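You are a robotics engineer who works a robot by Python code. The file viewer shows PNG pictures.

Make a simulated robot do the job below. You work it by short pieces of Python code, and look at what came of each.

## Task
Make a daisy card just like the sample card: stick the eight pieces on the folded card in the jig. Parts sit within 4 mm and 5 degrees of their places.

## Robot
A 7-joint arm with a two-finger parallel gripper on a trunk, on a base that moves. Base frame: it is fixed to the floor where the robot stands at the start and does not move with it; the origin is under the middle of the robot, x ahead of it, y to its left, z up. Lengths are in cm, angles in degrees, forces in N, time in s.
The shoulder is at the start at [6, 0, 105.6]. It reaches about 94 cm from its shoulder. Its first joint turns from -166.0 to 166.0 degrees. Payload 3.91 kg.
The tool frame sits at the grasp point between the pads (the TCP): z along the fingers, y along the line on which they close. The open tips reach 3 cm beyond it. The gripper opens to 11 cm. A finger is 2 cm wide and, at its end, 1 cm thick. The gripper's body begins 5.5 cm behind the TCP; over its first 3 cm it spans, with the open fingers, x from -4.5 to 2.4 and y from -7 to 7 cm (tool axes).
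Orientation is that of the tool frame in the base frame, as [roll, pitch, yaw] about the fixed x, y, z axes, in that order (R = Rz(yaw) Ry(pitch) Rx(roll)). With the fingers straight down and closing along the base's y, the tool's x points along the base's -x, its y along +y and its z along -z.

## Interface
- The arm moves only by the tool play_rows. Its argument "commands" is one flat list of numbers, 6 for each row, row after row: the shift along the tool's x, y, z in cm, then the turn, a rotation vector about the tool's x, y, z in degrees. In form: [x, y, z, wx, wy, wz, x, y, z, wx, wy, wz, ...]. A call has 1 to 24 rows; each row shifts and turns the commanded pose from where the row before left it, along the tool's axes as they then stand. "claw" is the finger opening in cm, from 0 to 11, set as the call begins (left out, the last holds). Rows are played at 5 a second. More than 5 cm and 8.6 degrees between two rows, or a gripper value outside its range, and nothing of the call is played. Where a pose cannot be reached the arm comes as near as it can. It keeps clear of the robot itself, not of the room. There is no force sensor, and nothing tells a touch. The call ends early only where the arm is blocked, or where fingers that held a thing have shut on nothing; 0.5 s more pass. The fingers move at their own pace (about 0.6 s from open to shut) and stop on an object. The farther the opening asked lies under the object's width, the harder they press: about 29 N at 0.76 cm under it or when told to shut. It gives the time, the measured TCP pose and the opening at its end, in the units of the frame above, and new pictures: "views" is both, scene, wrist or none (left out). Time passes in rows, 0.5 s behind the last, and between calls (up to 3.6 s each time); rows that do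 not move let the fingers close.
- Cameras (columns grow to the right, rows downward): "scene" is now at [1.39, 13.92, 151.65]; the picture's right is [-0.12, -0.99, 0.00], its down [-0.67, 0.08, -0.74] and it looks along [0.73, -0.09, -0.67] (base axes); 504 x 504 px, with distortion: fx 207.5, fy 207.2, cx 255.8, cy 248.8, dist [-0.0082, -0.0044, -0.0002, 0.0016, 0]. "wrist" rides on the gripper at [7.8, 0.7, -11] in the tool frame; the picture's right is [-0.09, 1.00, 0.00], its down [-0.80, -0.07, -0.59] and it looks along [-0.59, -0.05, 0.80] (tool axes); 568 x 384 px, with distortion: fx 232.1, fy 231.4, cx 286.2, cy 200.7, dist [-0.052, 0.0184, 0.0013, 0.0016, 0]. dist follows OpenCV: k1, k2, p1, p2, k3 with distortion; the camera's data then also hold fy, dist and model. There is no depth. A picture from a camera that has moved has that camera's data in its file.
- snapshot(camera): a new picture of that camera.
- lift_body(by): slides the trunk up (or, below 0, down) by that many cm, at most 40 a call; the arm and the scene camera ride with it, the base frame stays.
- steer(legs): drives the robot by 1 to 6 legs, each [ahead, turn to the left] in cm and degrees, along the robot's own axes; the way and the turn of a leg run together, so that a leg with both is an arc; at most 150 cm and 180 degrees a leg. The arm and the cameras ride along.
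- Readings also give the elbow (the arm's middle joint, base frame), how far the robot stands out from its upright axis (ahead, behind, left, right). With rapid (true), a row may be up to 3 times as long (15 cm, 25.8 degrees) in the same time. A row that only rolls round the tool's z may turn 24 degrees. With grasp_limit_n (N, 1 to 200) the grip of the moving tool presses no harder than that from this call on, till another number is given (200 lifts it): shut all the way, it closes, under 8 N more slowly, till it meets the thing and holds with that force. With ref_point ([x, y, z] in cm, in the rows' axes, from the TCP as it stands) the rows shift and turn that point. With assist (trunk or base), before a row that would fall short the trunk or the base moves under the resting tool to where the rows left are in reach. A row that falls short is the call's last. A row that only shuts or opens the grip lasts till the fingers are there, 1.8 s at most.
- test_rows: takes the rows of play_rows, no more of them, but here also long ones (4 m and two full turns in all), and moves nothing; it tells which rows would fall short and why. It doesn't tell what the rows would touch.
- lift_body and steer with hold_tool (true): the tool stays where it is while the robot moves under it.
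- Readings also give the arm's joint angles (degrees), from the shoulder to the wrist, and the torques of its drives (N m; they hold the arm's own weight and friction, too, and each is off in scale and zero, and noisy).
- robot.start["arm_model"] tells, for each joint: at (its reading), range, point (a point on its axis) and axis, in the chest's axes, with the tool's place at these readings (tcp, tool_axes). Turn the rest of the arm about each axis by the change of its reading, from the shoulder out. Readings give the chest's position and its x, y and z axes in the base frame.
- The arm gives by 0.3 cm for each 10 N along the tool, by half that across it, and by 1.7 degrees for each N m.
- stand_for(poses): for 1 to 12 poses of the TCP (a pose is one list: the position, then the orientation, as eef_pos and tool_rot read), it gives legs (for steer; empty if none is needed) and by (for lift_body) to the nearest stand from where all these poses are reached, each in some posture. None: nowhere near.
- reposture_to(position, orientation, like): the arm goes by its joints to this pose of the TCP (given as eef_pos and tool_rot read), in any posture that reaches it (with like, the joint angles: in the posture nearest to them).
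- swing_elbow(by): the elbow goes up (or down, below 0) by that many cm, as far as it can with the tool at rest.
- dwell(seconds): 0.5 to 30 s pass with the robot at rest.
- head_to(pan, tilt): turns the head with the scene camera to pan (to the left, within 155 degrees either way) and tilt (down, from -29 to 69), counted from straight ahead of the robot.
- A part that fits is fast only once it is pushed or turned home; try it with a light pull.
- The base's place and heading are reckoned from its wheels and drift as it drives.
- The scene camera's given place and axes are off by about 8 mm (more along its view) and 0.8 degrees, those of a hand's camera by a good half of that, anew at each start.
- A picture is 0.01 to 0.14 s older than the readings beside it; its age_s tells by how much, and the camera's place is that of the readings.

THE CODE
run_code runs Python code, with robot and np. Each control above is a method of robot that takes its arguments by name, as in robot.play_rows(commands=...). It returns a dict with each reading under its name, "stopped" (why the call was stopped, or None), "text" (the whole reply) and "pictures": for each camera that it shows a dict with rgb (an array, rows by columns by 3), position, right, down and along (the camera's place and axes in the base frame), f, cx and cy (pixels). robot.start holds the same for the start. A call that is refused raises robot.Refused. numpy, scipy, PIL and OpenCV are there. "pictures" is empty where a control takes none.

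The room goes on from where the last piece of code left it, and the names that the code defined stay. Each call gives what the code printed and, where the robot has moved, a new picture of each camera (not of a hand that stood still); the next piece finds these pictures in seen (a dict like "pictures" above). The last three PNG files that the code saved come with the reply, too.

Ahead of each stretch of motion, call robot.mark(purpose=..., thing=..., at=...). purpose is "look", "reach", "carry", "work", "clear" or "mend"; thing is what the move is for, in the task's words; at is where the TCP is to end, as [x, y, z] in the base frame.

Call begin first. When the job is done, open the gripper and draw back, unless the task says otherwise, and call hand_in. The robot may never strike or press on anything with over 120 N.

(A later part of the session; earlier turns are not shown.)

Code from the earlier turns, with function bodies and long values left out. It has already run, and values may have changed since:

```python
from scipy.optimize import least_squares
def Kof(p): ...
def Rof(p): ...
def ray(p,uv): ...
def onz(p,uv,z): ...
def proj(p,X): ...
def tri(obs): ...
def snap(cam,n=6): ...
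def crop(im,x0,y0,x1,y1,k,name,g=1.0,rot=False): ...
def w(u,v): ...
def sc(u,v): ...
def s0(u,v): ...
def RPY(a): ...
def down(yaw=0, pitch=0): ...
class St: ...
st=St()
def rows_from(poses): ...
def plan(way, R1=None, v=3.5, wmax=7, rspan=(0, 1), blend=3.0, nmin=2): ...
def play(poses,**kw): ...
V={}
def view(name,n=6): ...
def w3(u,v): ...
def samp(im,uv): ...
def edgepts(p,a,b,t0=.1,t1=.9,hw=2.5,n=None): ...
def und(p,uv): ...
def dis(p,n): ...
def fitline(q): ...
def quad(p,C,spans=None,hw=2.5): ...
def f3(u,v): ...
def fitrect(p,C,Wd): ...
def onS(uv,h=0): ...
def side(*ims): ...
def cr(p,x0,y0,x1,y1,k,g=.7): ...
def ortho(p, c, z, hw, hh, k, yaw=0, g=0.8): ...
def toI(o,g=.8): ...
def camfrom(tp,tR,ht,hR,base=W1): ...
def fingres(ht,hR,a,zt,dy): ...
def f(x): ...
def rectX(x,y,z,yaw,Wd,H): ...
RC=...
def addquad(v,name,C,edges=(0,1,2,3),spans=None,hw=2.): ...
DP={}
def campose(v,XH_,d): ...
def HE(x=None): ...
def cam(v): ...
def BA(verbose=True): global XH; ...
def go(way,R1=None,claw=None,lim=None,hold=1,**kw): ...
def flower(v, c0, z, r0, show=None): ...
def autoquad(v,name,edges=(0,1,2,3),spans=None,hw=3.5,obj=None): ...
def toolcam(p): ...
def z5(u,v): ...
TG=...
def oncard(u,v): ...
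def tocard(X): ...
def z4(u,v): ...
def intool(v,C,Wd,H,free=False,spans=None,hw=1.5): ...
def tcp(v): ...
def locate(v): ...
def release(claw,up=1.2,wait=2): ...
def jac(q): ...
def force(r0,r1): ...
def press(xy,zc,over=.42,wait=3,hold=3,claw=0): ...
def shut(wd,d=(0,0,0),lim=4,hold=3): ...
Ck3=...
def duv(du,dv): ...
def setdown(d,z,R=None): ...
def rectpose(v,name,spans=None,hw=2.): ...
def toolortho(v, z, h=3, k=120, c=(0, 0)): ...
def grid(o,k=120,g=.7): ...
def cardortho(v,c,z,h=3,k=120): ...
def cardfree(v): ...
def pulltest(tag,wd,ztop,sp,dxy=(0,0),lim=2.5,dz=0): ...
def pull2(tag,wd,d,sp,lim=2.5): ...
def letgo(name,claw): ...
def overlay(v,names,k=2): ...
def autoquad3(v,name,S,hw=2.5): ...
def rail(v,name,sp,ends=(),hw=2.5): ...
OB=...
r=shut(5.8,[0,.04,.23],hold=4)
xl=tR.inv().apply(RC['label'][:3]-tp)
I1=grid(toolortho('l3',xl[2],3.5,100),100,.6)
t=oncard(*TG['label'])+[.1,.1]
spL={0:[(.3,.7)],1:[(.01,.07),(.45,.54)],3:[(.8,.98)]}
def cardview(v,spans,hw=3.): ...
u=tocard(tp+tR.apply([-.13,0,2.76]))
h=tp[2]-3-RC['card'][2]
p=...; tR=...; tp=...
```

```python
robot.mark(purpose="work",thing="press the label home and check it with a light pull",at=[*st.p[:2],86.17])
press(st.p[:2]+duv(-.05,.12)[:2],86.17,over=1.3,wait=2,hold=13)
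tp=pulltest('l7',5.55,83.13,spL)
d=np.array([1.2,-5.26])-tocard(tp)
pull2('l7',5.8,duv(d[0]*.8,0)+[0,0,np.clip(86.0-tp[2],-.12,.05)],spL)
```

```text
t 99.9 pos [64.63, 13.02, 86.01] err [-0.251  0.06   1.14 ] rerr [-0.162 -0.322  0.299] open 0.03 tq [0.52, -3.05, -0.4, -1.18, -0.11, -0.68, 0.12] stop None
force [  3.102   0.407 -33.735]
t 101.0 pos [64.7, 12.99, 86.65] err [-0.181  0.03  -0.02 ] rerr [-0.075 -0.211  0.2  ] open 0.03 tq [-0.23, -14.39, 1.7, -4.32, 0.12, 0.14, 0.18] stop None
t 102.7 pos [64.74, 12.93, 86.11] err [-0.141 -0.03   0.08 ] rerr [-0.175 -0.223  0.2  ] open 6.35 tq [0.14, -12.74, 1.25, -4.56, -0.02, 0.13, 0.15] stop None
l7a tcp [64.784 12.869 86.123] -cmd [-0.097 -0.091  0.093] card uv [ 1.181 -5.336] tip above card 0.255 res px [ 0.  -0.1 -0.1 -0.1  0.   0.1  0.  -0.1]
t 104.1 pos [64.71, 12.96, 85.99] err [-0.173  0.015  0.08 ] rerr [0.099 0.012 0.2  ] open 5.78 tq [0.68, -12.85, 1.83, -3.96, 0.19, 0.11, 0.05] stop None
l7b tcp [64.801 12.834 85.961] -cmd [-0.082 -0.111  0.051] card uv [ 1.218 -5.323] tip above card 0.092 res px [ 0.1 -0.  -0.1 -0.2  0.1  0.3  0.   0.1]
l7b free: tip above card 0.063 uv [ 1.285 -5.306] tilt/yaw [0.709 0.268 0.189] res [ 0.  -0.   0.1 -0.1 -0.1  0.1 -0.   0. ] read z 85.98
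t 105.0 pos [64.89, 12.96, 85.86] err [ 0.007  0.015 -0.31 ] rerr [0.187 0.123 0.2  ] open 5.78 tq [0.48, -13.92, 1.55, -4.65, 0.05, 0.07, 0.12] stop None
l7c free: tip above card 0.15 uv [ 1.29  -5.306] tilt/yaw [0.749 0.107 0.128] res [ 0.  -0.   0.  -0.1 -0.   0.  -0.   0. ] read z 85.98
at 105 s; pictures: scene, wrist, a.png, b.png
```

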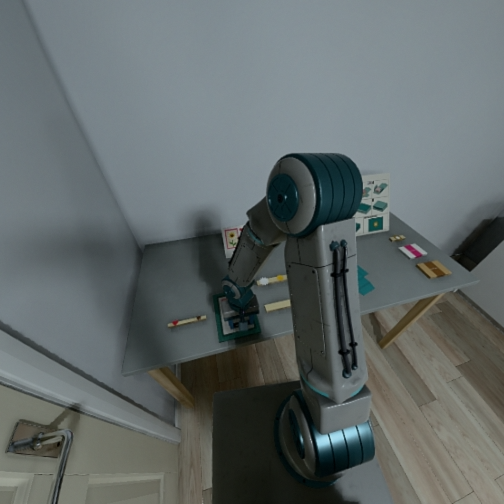

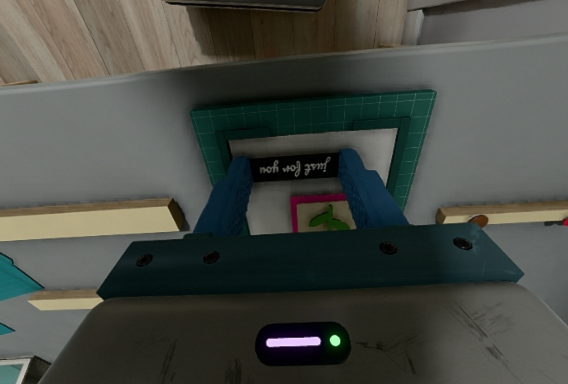

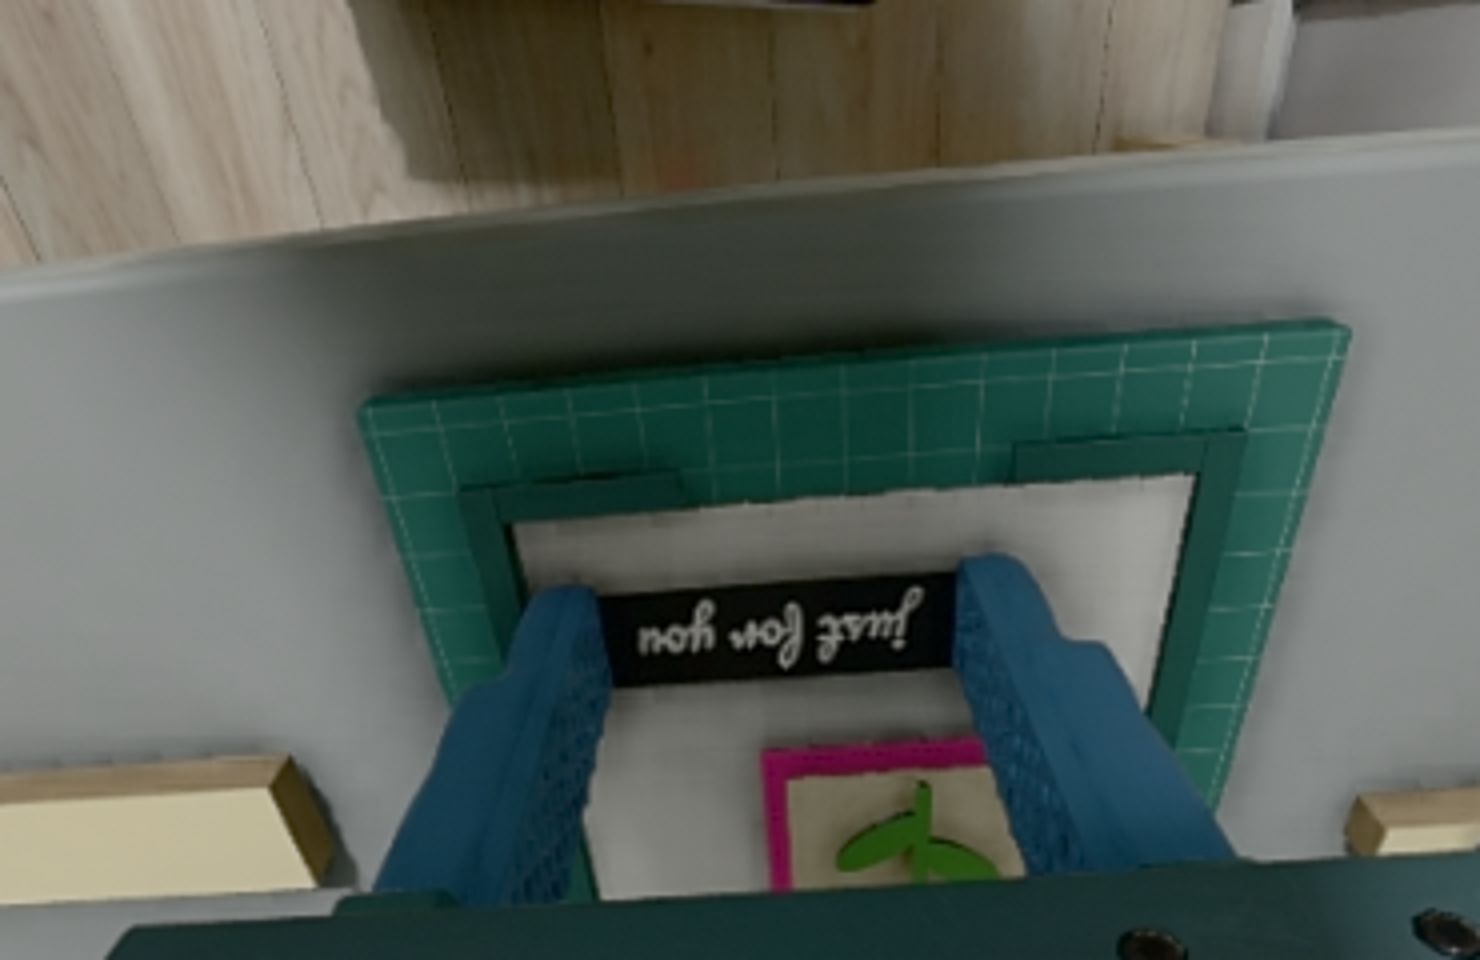

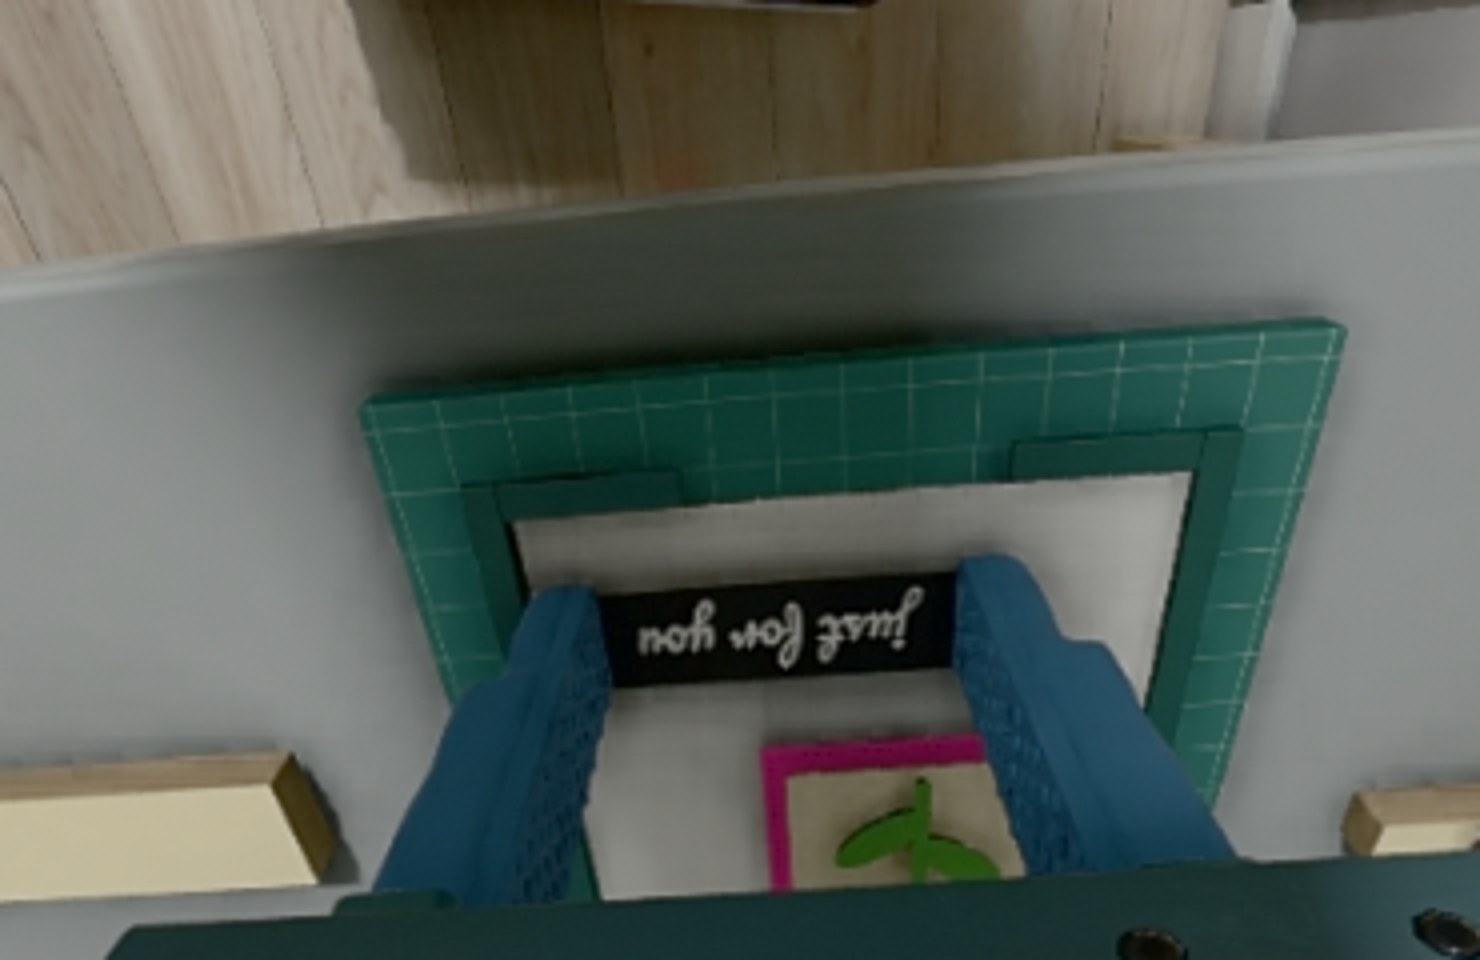

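```python
play([(st.p+[0,0,z],st.R) for z in (.1,.22,.22)])
p=view('l7d');cardview('l7d',spL,3.5);cardfree('l7d');cr(p,100,10,470,250,4,.7).save('a.png')
```

```text
t 105.7 pos [64.83, 12.97, 86.27] err [-0.053  0.025 -0.12 ] rerr [0.186 0.123 0.3  ] open 5.78 tq [0.64, -14.16, 1.86, -4.8, 0.16, 0.19, 0.07] stop None
l7d free: tip above card 0.454 uv [ 1.176 -5.29 ] tilt/yaw [-0.279  0.102  0.116] res [-0.   0.   0.  -0.  -0.1  0.1  0.  -0. ] read z 86.27
at 106 s; pictures: scene, wrist, a.png
```

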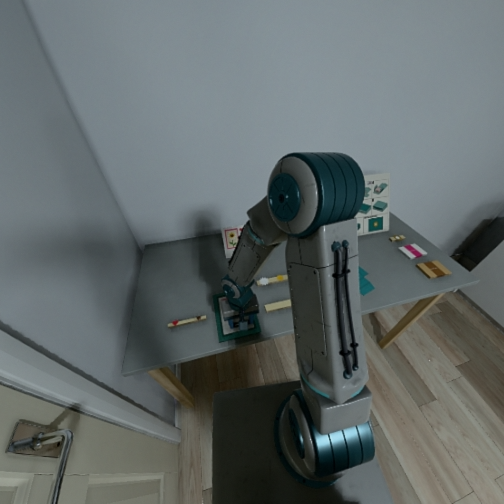

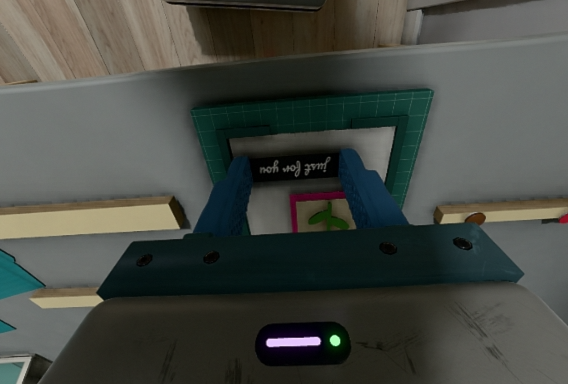

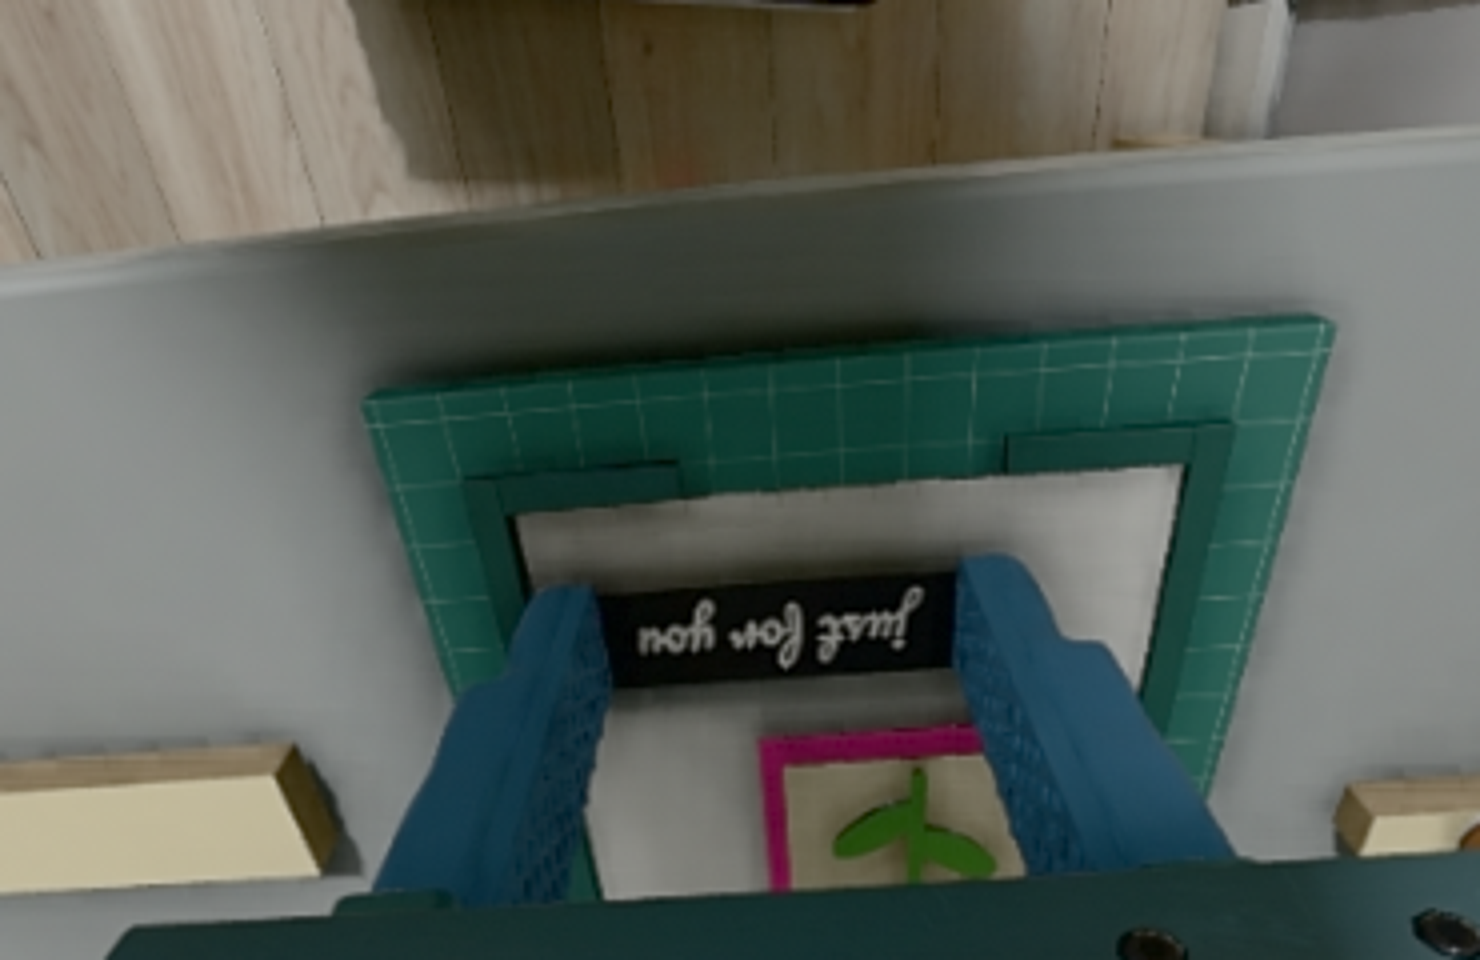

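```python
robot.mark(purpose="mend",thing="label: lift clear and seat it again",at=[*st.p[:2],86.0])
a=st.p+duv(0,.03)
play([(np.r_[a[:2],z],st.R) for z in (87.,88.,88.5,88.1,87.2,86.6,86.25,86.15,86.15)])
p=view('l8');cardview('l8',spL);tp,tR=locate('l8');u=tocard(tp+tR.apply([-.06,0,2.8]));h=tp[2]-3-RC['card'][2];print(u,h)
assert np.linalg.norm(u-TG['label'])<.18
if h>.17: play([(st.p+[0,0,.13-h],st.R)])
release(6.2,up=1.0)
p=view('l9');cardview('l9',spL);tp,tR=locate('l9')
grid(cardortho('l9',TG['label'],RC['card'][2]+.26,4,100),100).save('c.png')
```

```text
t 107.6 pos [64.74, 13.0, 86.04] err [-0.173  0.051 -0.11 ] rerr [0.187 0.123 0.2  ] open 5.78 tq [0.1, -13.89, 1.58, -4.26, -0.01, -0.01, 0.15] stop None
l8 tcp [64.845 12.901 86.127] -cmd [-0.068 -0.048 -0.023] card uv [ 1.157 -5.272] tip above card 0.259 res px [ 0.   0.  -0.1 -0.1  0.   0.2 -0.   0. ]
[ 1.15  -5.216] 0.2585470142833515
t 108.1 pos [64.77, 13.03, 85.94] err [-0.143  0.081 -0.081] rerr [0.187 0.123 0.2  ] open 5.78 tq [-0.09, -13.76, 1.21, -4.68, -0.02, 0.04, 0.13] stop None
t 109.5 pos [64.74, 12.86, 86.93] err [-0.173 -0.089 -0.091] rerr [0.087 0.111 0.2  ] open 6.21 tq [0.47, -13.5, 1.47, -4.68, 0.1, 0.17, 0.11] stop None
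l9 tcp [64.806 12.84  86.912] -cmd [-0.106 -0.108 -0.11 ] card uv [ 1.212 -5.317] tip above card 1.043 res px [-0.1  0.1 -0.1 -0.2  0.2  0.2  0.   0. ]
at 110 s; pictures: scene, wrist, c.png
```

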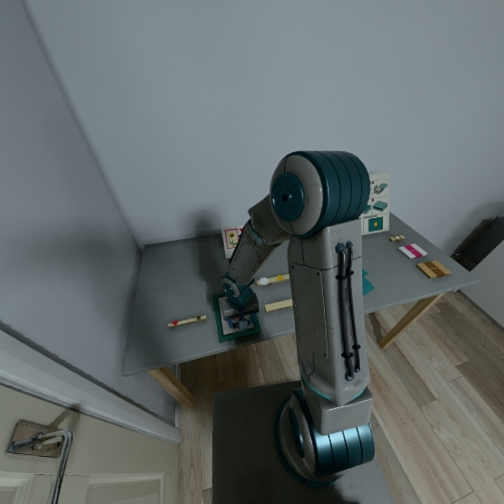

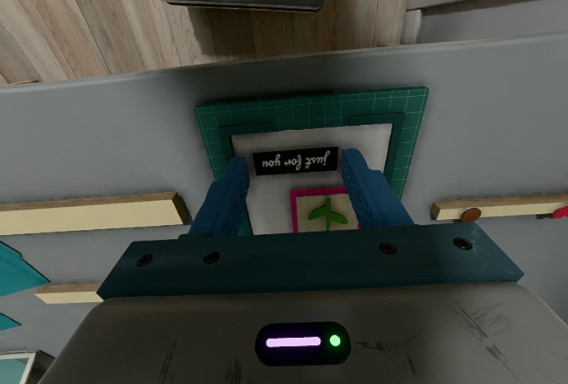

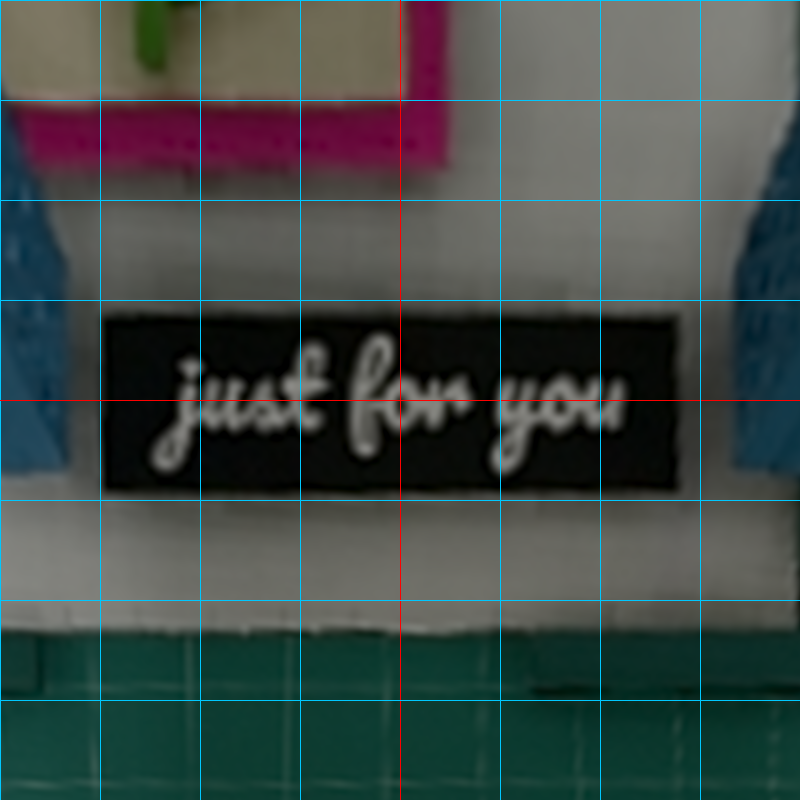

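```python
def pull2(tag,wd,d,sp,lim=2.,up=.3):
    q=st.p+d
    play([(q,st.R)]*4,claw=max(wd-.8,0),grasp_limit_n=lim)
    view(tag+'b');cardview(tag+'b',sp);locate(tag+'b');cardfree(tag+'b')
    play([(q+[0,0,z*up],st.R) for z in (.3,.65,1,1)])
    view(tag+'c');cardview(tag+'c',sp,hw=3.5);cardfree(tag+'c')
    cr(V[tag+'b'],100,10,470,250,4,.7).save('a.png');cr(V[tag+'c'],100,10,470,250,4,.7).save('b.png')
robot.mark(purpose="work",thing="press the label home and check it with a light pull",at=[*st.p[:2],86.17])
press(st.p[:2]+duv(-.05,.05)[:2],86.17,over=1.2,wait=2,hold=12)
tp=pulltest('l10',5.55,83.13,spL)
d=np.array([1.11,-5.23])-tocard(tp)
pull2('l10',5.8,duv(d[0]*.8,0)+[0,0,np.clip(86.05-tp[2],-.08,.08)],spL)
```

```text
t 113.7 pos [64.67, 13.0, 86.1] err [-0.287 -0.004  1.13 ] rerr [-0.151 -0.421  0.099] open 0.0 tq [-1.02, -2.56, 1.71, 0.31, 0.37, -0.63, 0.14] stop None
force [ -1.52    4.086 -32.87 ]
t 114.8 pos [64.87, 13.16, 86.62] err [-0.087  0.156 -0.05 ] rerr [-0.024  0.199  0.1  ] open 0.0 tq [0.3, -14.37, 1.66, -4.61, 0.07, 0.01, 0.17] stop None
t 116.5 pos [64.77, 13.13, 85.97] err [-0.187  0.126 -0.06 ] rerr [-0.024  0.199  0.1  ] open 6.36 tq [-0.11, -14.15, 1.37, -4.0, 0.05, -0.01, 0.13] stop None
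l10a tcp [64.87  12.958 85.989] -cmd [-0.086 -0.047 -0.041] card uv [ 1.104 -5.24 ] tip above card 0.12 res px [ 0.   0.  -0.2 -0.   0.1  0.2 -0.   0. ]
t 117.9 pos [64.82, 13.15, 85.98] err [-0.137  0.151 -0.111] rerr [-0.123  0.187  0.1  ] open 5.76 tq [0.22, -13.7, 1.64, -4.53, 0.04, 0.1, 0.09] stop None
l10b tcp [64.815 12.952 85.975] -cmd [-0.142 -0.047 -0.117] card uv [ 1.103 -5.295] tip above card 0.106 res px [ 0.1 -0.1 -0.3 -0.   0.1  0.2 -0.   0. ]
l10b free: tip above card 0.082 uv [ 1.178 -5.279] tilt/yaw [0.773 0.373 0.164] res [ 0.  -0.  -0.1  0.2 -0.1  0.1 -0.   0. ] read z 85.96
t 118.8 pos [64.88, 12.87, 86.15] err [-0.077 -0.129 -0.241] rerr [-0.024  0.199  0.1  ] open 5.76 tq [0.56, -13.57, 1.69, -4.65, 0.03, 0.06, 0.11] stop None
l10c free: tip above card 0.334 uv [ 1.204 -5.277] tilt/yaw [0.531 0.25  0.194] res [ 0.  -0.  -0.   0.  -0.1  0.1 -0.   0. ] read z 86.2
at 119 s; pictures: scene, wrist, a.png, b.png
```

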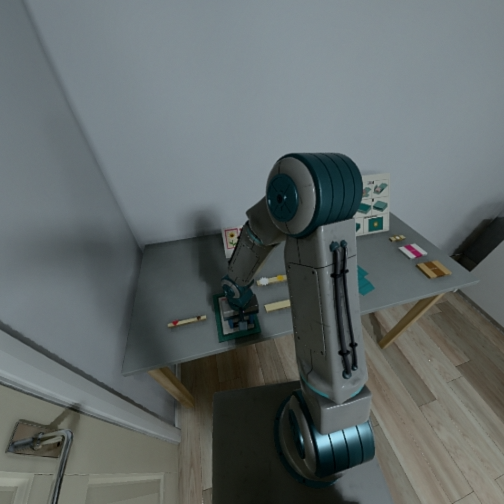

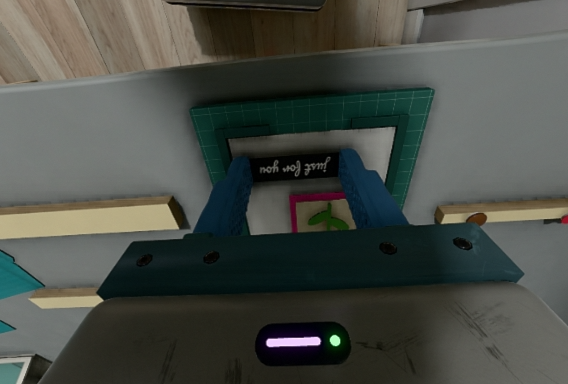

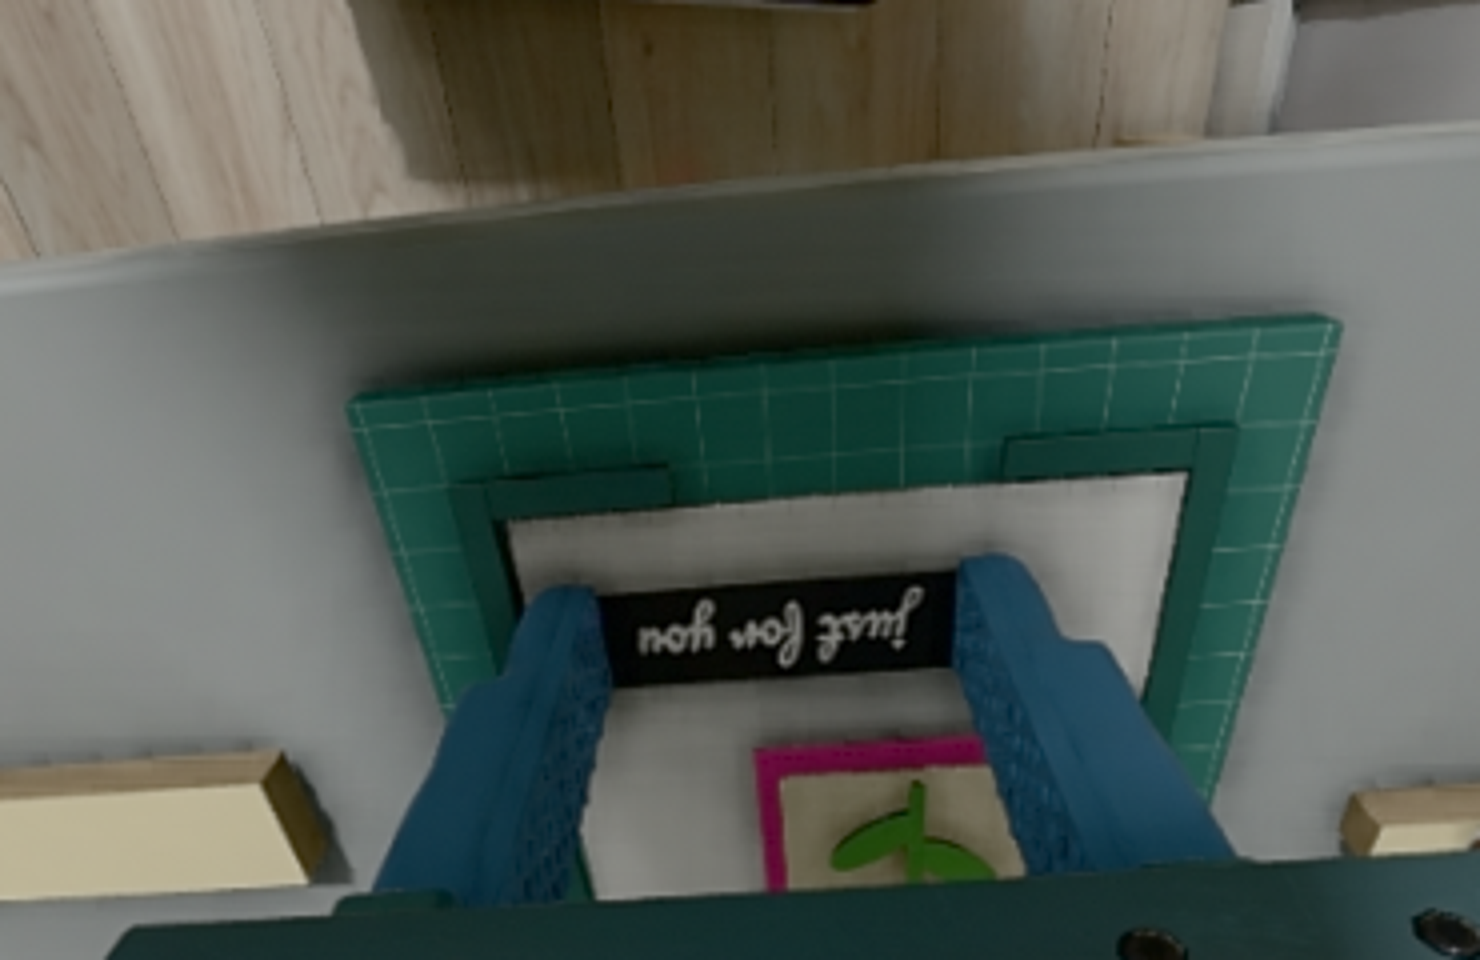

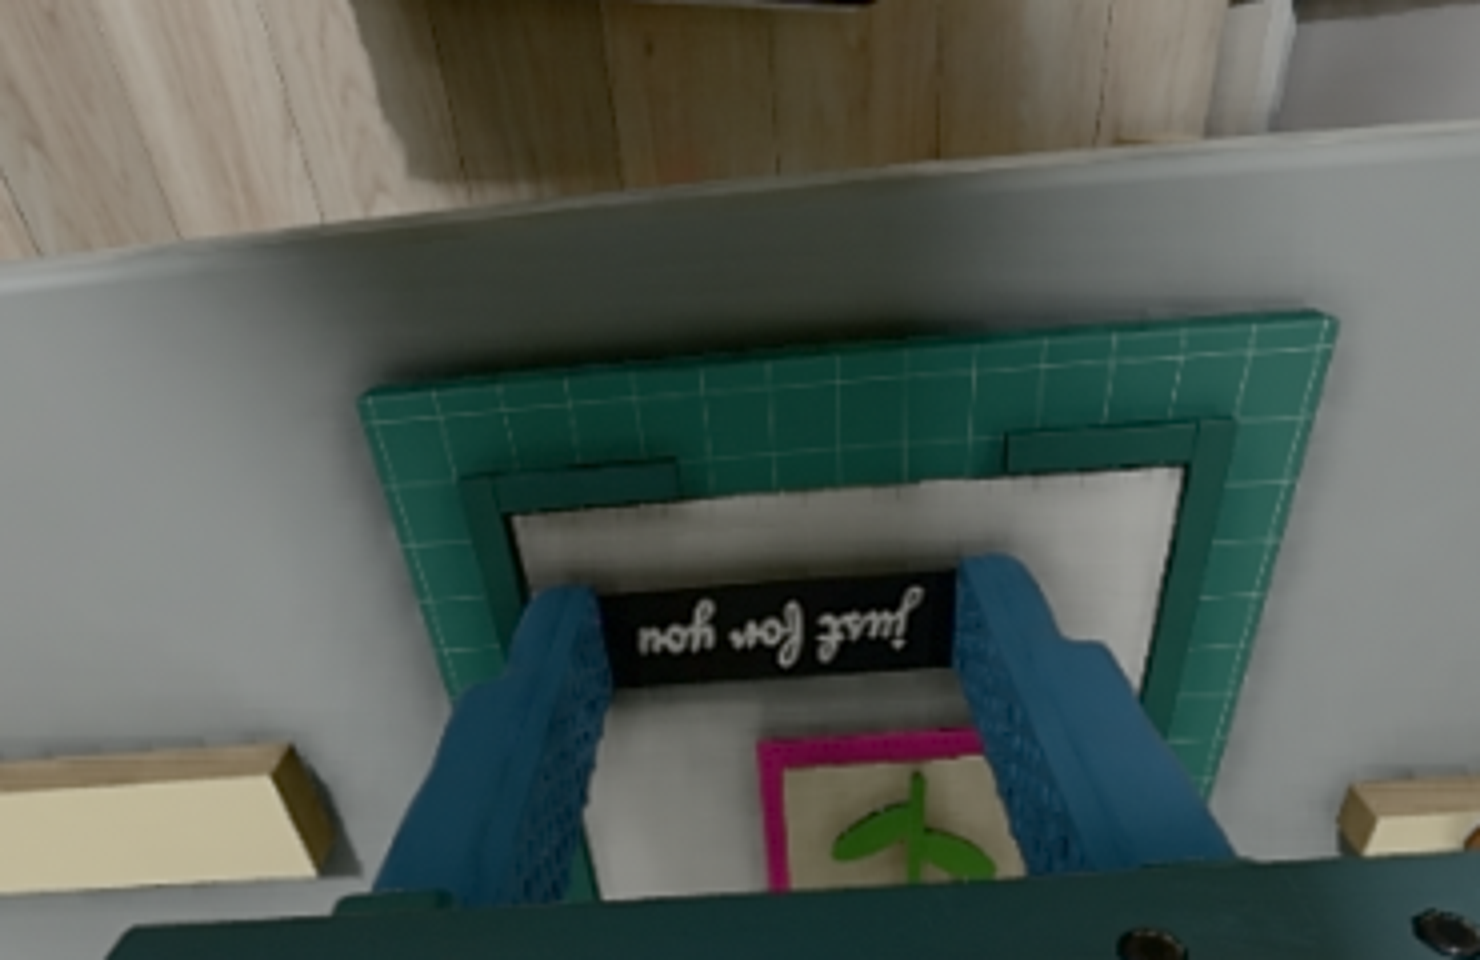

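```python
RC['jig']=np.r_[RC['card'][:2],RC['card'][2]-.1,RC['card'][3],14.35,18.65]
def jigpos(v,spans):
    # pose of the view against the jig plate, then the card's edges in that frame
    keep=[o for o in OB if o[0]==v];d0=DP.get(v);OB[:]=[o for o in OB if o[0]!=v]
    rail(v,'railA',[(.5,6)],(3,),3);
    p=V[v];c=cam(v);z=RC['card'][2]-.1
    def E(a,b,z,hw=2.5):
        A=proj(c,[np.r_[oncard(*a),z],np.r_[oncard(*b),z]]);return np.median(tocard(onz(c,edgepts(p,A[0],A[1],hw=hw),z)),0)
    OB[:]=[o for o in OB if o[0]!=v]+keep
    return np.array([E((7.15,-8.8),(7.15,-5.5),z)[0],E((-7.15,-8.8),(-7.15,-3),z)[0],E((3.5,-8.1),(5.5,-8.1),z+.2)[1],E((10.95,-2.2),(10.95,-.8),83.07)[0],E((12,-2.82),(17,-2.82),83.07)[1],E((12,-.2),(17,-.2),83.07)[1]])
import io,contextlib
for v in ('l4','l5','l6','l7a','l7b','l7c','l7d','l8','l9','l10a','l10b','l10c'):
    with contextlib.redirect_stdout(io.StringIO()): tp,tR=locate(v)
    print(v,'tcp uv',tocard(tp),'h',round(tp[2]-3-RC['card'][2],3),'jig R,L, stop v, rail end u, rail v',jigpos(v,0))
```

```text
l4 tcp uv [ 1.142 -5.07 ] h 0.679 jig R,L, stop v, rail end u, rail v [ 7.162 -7.213 -8.037 10.968 -2.675 -0.029]
l5 tcp uv [ 1.165 -5.397] h 0.114 jig R,L, stop v, rail end u, rail v [ 7.168 -7.21  -7.95  10.977 -2.656 -0.005]
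l6 tcp uv [ 1.309 -5.41 ] h 1.135 jig R,L, stop v, rail end u, rail v [ 7.238 -7.144 -7.95  11.06  -2.672 -0.024]
l7a tcp uv [ 1.181 -5.336] h 0.255 jig R,L, stop v, rail end u, rail v [ 7.216 -7.153 -8.012 11.049 -2.713 -0.061]
l7b tcp uv [ 1.218 -5.323] h 0.092 jig R,L, stop v, rail end u, rail v [ 7.224 -7.152 -8.019 11.051 -2.715 -0.064]
l7c tcp uv [ 1.222 -5.311] h 0.175 jig R,L, stop v, rail end u, rail v [ 7.221 -7.147 -8.01  11.03  -2.724 -0.085]
l7d tcp uv [ 1.198 -5.295] h 0.439 jig R,L, stop v, rail end u, rail v [ 7.225 -7.151 -8.018 11.021 -2.733 -0.087]
l8 tcp uv [ 1.157 -5.272] h 0.259 jig R,L, stop v, rail end u, rail v [ 7.222 -7.147 -8.013 11.032 -2.733 -0.092]
l9 tcp uv [ 1.212 -5.317] h 1.043 jig R,L, stop v, rail end u, rail v [ 7.233 -7.152 -8.009 11.044 -2.712 -0.061]
l10a tcp uv [ 1.104 -5.24 ] h 0.12 jig R,L, stop v, rail end u, rail v [ 7.225 -7.144 -8.025 11.049 -2.733 -0.081]
l10b tcp uv [ 1.103 -5.295] h 0.106 jig R,L, stop v, rail end u, rail v [ 7.261 -7.116 -8.081 11.087 -2.791 -0.132]
l10c tcp uv [ 1.152 -5.288] h 0.348 jig R,L, stop v, rail end u, rail v [ 7.214 -7.151 -8.074 11.03  -2.791 -0.149]
at 119 s; pictures: none, as the robot has not moved
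```

```python
zc=RC['card'][2]
def patchshift(va,vb,c,z,hw,hh,k=30):
    A=ortho(cam(va),oncard(*c),z,hw,hh,k,RC['card'][3]);B0=np.array(c,float)
    from scipy.ndimage import gaussian_filter as gf
    def nm(A):
        L=np.log(A+8);return gf(L,(1.5,1.5,0))-gf(L,(7,7,0))
    A=nm(A);cb=cam(vb)
    o=least_squares(lambda d:(nm(ortho(cb,oncard(*(B0+d-1)),z,hw,hh,k,RC['card'][3]))-A).ravel(),[1,1],diff_step=.004)
    return o.x-1
PA={'jigL':((-6.2,-8.4),zc-.2,1.3,1.3),'jigR':((6.2,-8.4),zc-.2,1.3,1.3),'rail':((11.5,-1.4),83.07,1.2,1.8),'mat':((.9,-2.2),zc+.35,1.2,1.0),'stem':((-.6,-.9),zc+.74,1.2,.9),'label':((1.15,-5.24),zc+.26,2.2,.7)}
for a,b in (('l5','l6'),('l6','l7a'),('l7a','l7b'),('l7b','l7c'),('l7c','l7d'),('l9','l10a'),('l10a','l10b'),('l10b','l10c')):
    D={k:patchshift(a,b,*v) for k,v in PA.items()};j=(D['jigL']+D['jigR'])/2
    print(a,b,' '.join(f'{k} {v-j}' for k,v in D.items()),'tcp vs jig',tocard(tcp(b)[0])-tocard(tcp(a)[0])-j)
```

```text
l5 l6 jigL [0.006 0.01 ] jigR [-0.006 -0.01 ] rail [ 0.026 -0.003] mat [-0.054 -0.004] stem [-0.055  0.024] label [-0.005 -0.084] tcp vs jig [ 0.09  -0.009]
l6 l7a jigL [-0.005 -0.008] jigR [0.005 0.008] rail [-0.013  0.005] mat [-0.008  0.061] stem [0.002 0.046] label [0.003 0.049] tcp vs jig [-0.121  0.123]
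l7a l7b jigL [-0.006 -0.002] jigR [0.006 0.002] rail [0.003 0.008] mat [0.011 0.016] stem [0.01  0.005] label [0.    0.008] tcp vs jig [0.033 0.018]
l7b l7c jigL [0.005 0.001] jigR [-0.005 -0.001] rail [-0.021 -0.013] mat [-0.004 -0.016] stem [-0.    -0.027] label [-0.004  0.044] tcp vs jig [ 0.001 -0.   ]
l7c l7d jigL [0.004 0.001] jigR [-0.004 -0.001] rail [-0.01   0.005] mat [ 0.004 -0.005] stem [-0.004  0.02 ] label [-0.03   0.165] tcp vs jig [-0.024  0.023]
l9 l10a jigL [0.003 0.003] jigR [-0.003 -0.003] rail [-0.001 -0.048] mat [-0.     0.009] stem [ 0.006 -0.005] label [ 0.002 -0.012] tcp vs jig [-0.108  0.078]
l10a l10b jigL [-0.007  0.009] jigR [ 0.007 -0.009] rail [ 0.018 -0.003] mat [-0.015  0.042] stem [-0.012  0.044] label [-0.019  0.048] tcp vs jig [-0.019 -0.009]
l10b l10c jigL [0.006 0.002] jigR [-0.006 -0.002] rail [-0.035  0.011] mat [0.016 0.01 ] stem [0.016 0.008] label [0.064 0.138] tcp vs jig [0.07  0.005]
at 119 s; pictures: none, as the robot has not moved
```

```python
robot.mark(purpose="mend",thing="label: lift clear and seat it again",at=[*st.p[:2],86.0])
a=st.p+duv(.06,.03)
play([(np.r_[a[:2],z],st.R) for z in (87.,88.,88.5,88.1,87.2,86.6,86.25,86.15,86.15)])
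p=view('l11');cardview('l11',spL);tp,tR=locate('l11');u=tocard(tp+tR.apply([-.06,0,2.8]));h=tp[2]-3-RC['card'][2];print(u,h)
assert np.linalg.norm(u-TG['label'])<.18
if h>.19: play([(st.p+[0,0,.15-h],st.R)])
release(6.2,up=1.0)
p=view('l12');cardview('l12',spL);tp,tR=locate('l12')
def labelpos(v,guess):
    c=cam(v);z=zc+.26;C=quad(V[v],proj(c,rectX(*oncard(*guess),z,RC['card'][3],5.8,1.8)),hw=3);q=tocard(onz(c,C,z));d=q[1]-q[0]+q[2]-q[3]
    print('label',q.mean(0),'size',d/2,(q[2]-q[1]+q[3]-q[0])/2,'angle',np.degrees(np.arctan2(d[1],d[0])).round(2));return q.mean(0)
uL=labelpos('l12',u)
assert np.linalg.norm(uL-TG['label'])<.2
robot.mark(purpose="work",thing="press the label home and check it with a light pull",at=[*st.p[:2],86.17])
press(st.p[:2]+duv(*(uL-tocard(tp)))[:2],86.17,over=1.1,wait=2,hold=12)
p=view('l13');cardview('l13',{0:[(.3,.7)],1:[(.02,.5)],3:[(.5,.98)]});tp,tR=locate('l13');cr(p,100,10,470,250,4,.7).save('a.png')
```

```text
t 120.7 pos [64.92, 12.96, 86.03] err [-0.074  0.017 -0.12 ] rerr [-0.024  0.199  0.1  ] open 5.76 tq [0.4, -14.52, 1.58, -4.54, 0.14, 0.16, 0.16] stop None
l11 tcp [64.877 12.869 86.079] -cmd [-0.117 -0.075 -0.071] card uv [ 1.193 -5.244] tip above card 0.21 res px [ 0.   0.  -0.1 -0.2  0.1  0.2 -0.   0. ]
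[ 1.195 -5.193] 0.21044724508092827
t 121.4 pos [64.87, 13.02, 85.96] err [-0.124  0.077 -0.13 ] rerr [-0.123  0.187  0.1  ] open 5.76 tq [0.83, -14.72, 1.83, -4.53, 0.15, 0.21, 0.07] stop None
t 122.7 pos [64.87, 12.92, 86.99] err [-0.124 -0.023 -0.1  ] rerr [-0.123  0.187  0.1  ] open 6.15 tq [0.77, -13.48, 1.57, -4.75, 0.16, 0.12, 0.09] stop None
l12 tcp [64.87  12.832 86.866] -cmd [-0.124 -0.112 -0.224] card uv [ 1.229 -5.255] tip above card 0.997 res px [-0.1  0.1 -0.2 -0.1  0.2  0.3 -0.   0.1]
label [ 1.07  -5.305] size [5.775 0.011] [0.003 1.827] angle 0.11
t 126.9 pos [64.71, 13.19, 86.21] err [-0.216  0.095  1.14 ] rerr [-0.099 -0.012  0.2  ] open 0.01 tq [0.22, -4.56, 0.28, -1.04, 0.01, -0.4, 0.13] stop None
force [  0.66    1.053 -28.199]
l13 tcp [64.776 13.07  86.155] -cmd [-0.15  -0.025  1.085] card uv [ 0.981 -5.32 ] tip above card 0.287 res px [ 0.1 -0.1 -0.1  0.2 -0.1  0.1]
at 127 s; pictures: scene, wrist, a.png
```

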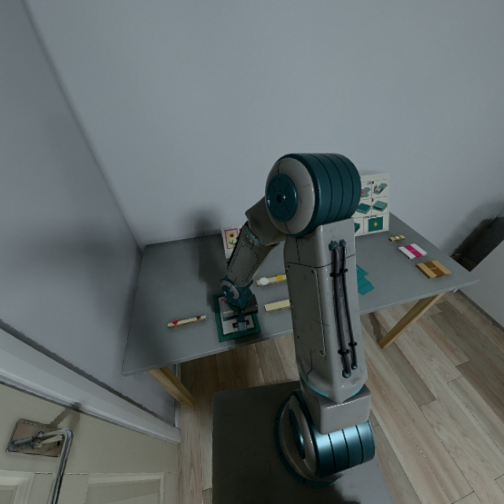

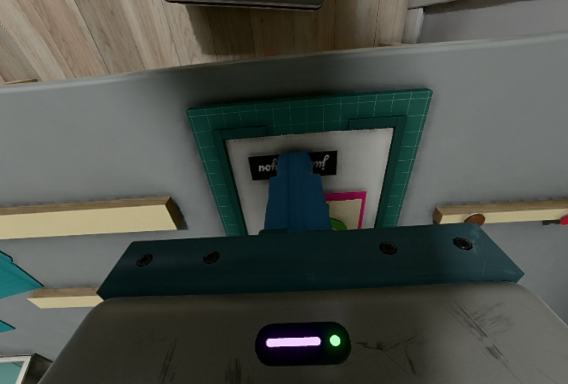

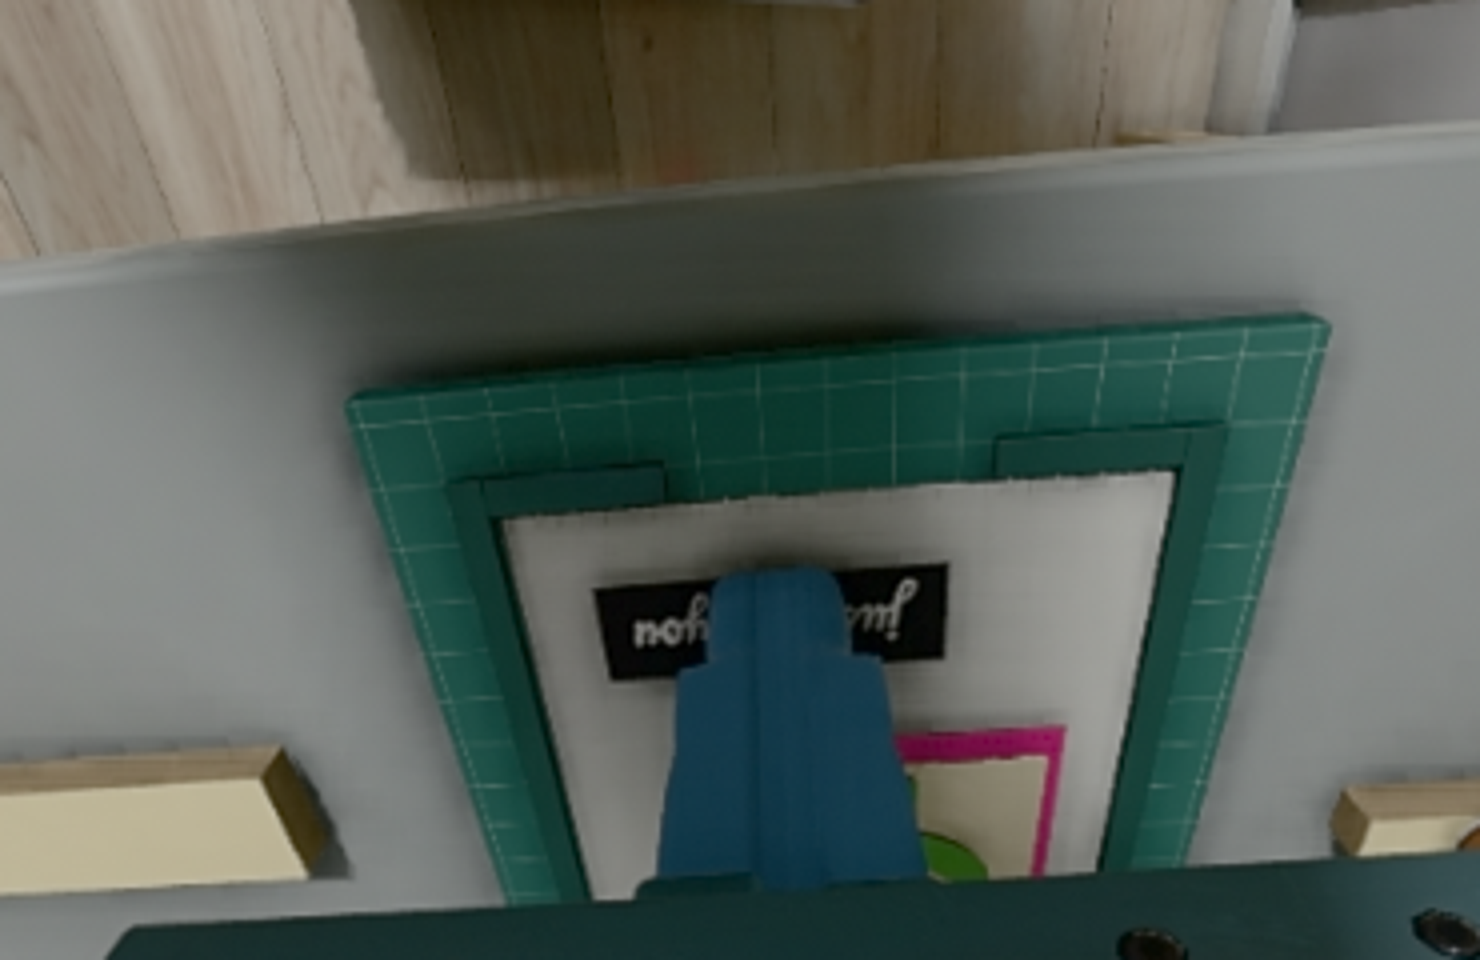

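```python
play([(np.r_[st.p[:2],z],st.R) for z in (85.6,86.2,86.75)])
t=oncard(1.1,-6.35)+[.12,.07];p0=st.p.copy()
play([(np.r_[p0[:2]+(t-p0[:2])*f,z],down(6.8,-8*f)) for f,z in ((.25,86.9),(.65,86.9),(.95,86.75),(1,86.45),(1,86.25),(1,86.2),(1,86.2))],claw=6.45)
spL2={0:[(.3,.7)],1:[(.3,.42)],3:[(.88,.98),(.6,.64)]}
p=view('l14');cr(p,100,10,470,250,4,.7).save('a.png')
spL2={0:[(.35,.7)],1:[(.36,.42)],3:[(.86,.98)]}
cardview('l14',spL2);autoquad3('l14','magP',{0:[(.45,.95)],1:[(.02,.12)]},2);rail('l14','railA',[(.5,6)],(),2.5);tp,tR=locate('l14')
X=tp+tR.apply([-.96,0,3.06]);print('corner',tocard(X),X[2]-zc)
```

```text
t 127.9 pos [64.79, 13.17, 86.64] err [-0.136  0.075 -0.11 ] rerr [-0.123  0.187  0.1  ] open 0.01 tq [0.33, -13.67, 1.55, -4.32, 0.07, 0.04, 0.11] stop None
t 129.4 pos [63.77, 13.03, 86.18] err [-0.118  0.131 -0.02 ] rerr [-0.11   0.087  0.114] open 6.46 tq [0.4, -14.67, 1.88, -4.27, 0.05, 0.26, 0.17] stop None
l14 tcp [63.833 12.871 86.19 ] -cmd [-0.055 -0.028 -0.01 ] card uv [ 1.066 -6.28 ] tip above card 0.322 res px [-0.2 -0.  -0.1 -0.   0.1 -0.   0.3  0.5  0.1  0.  -0.   0.  -0.   1.2]
corner [ 1.068 -5.759] 0.15741195911539307
at 129 s; pictures: scene, wrist, a.png
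```

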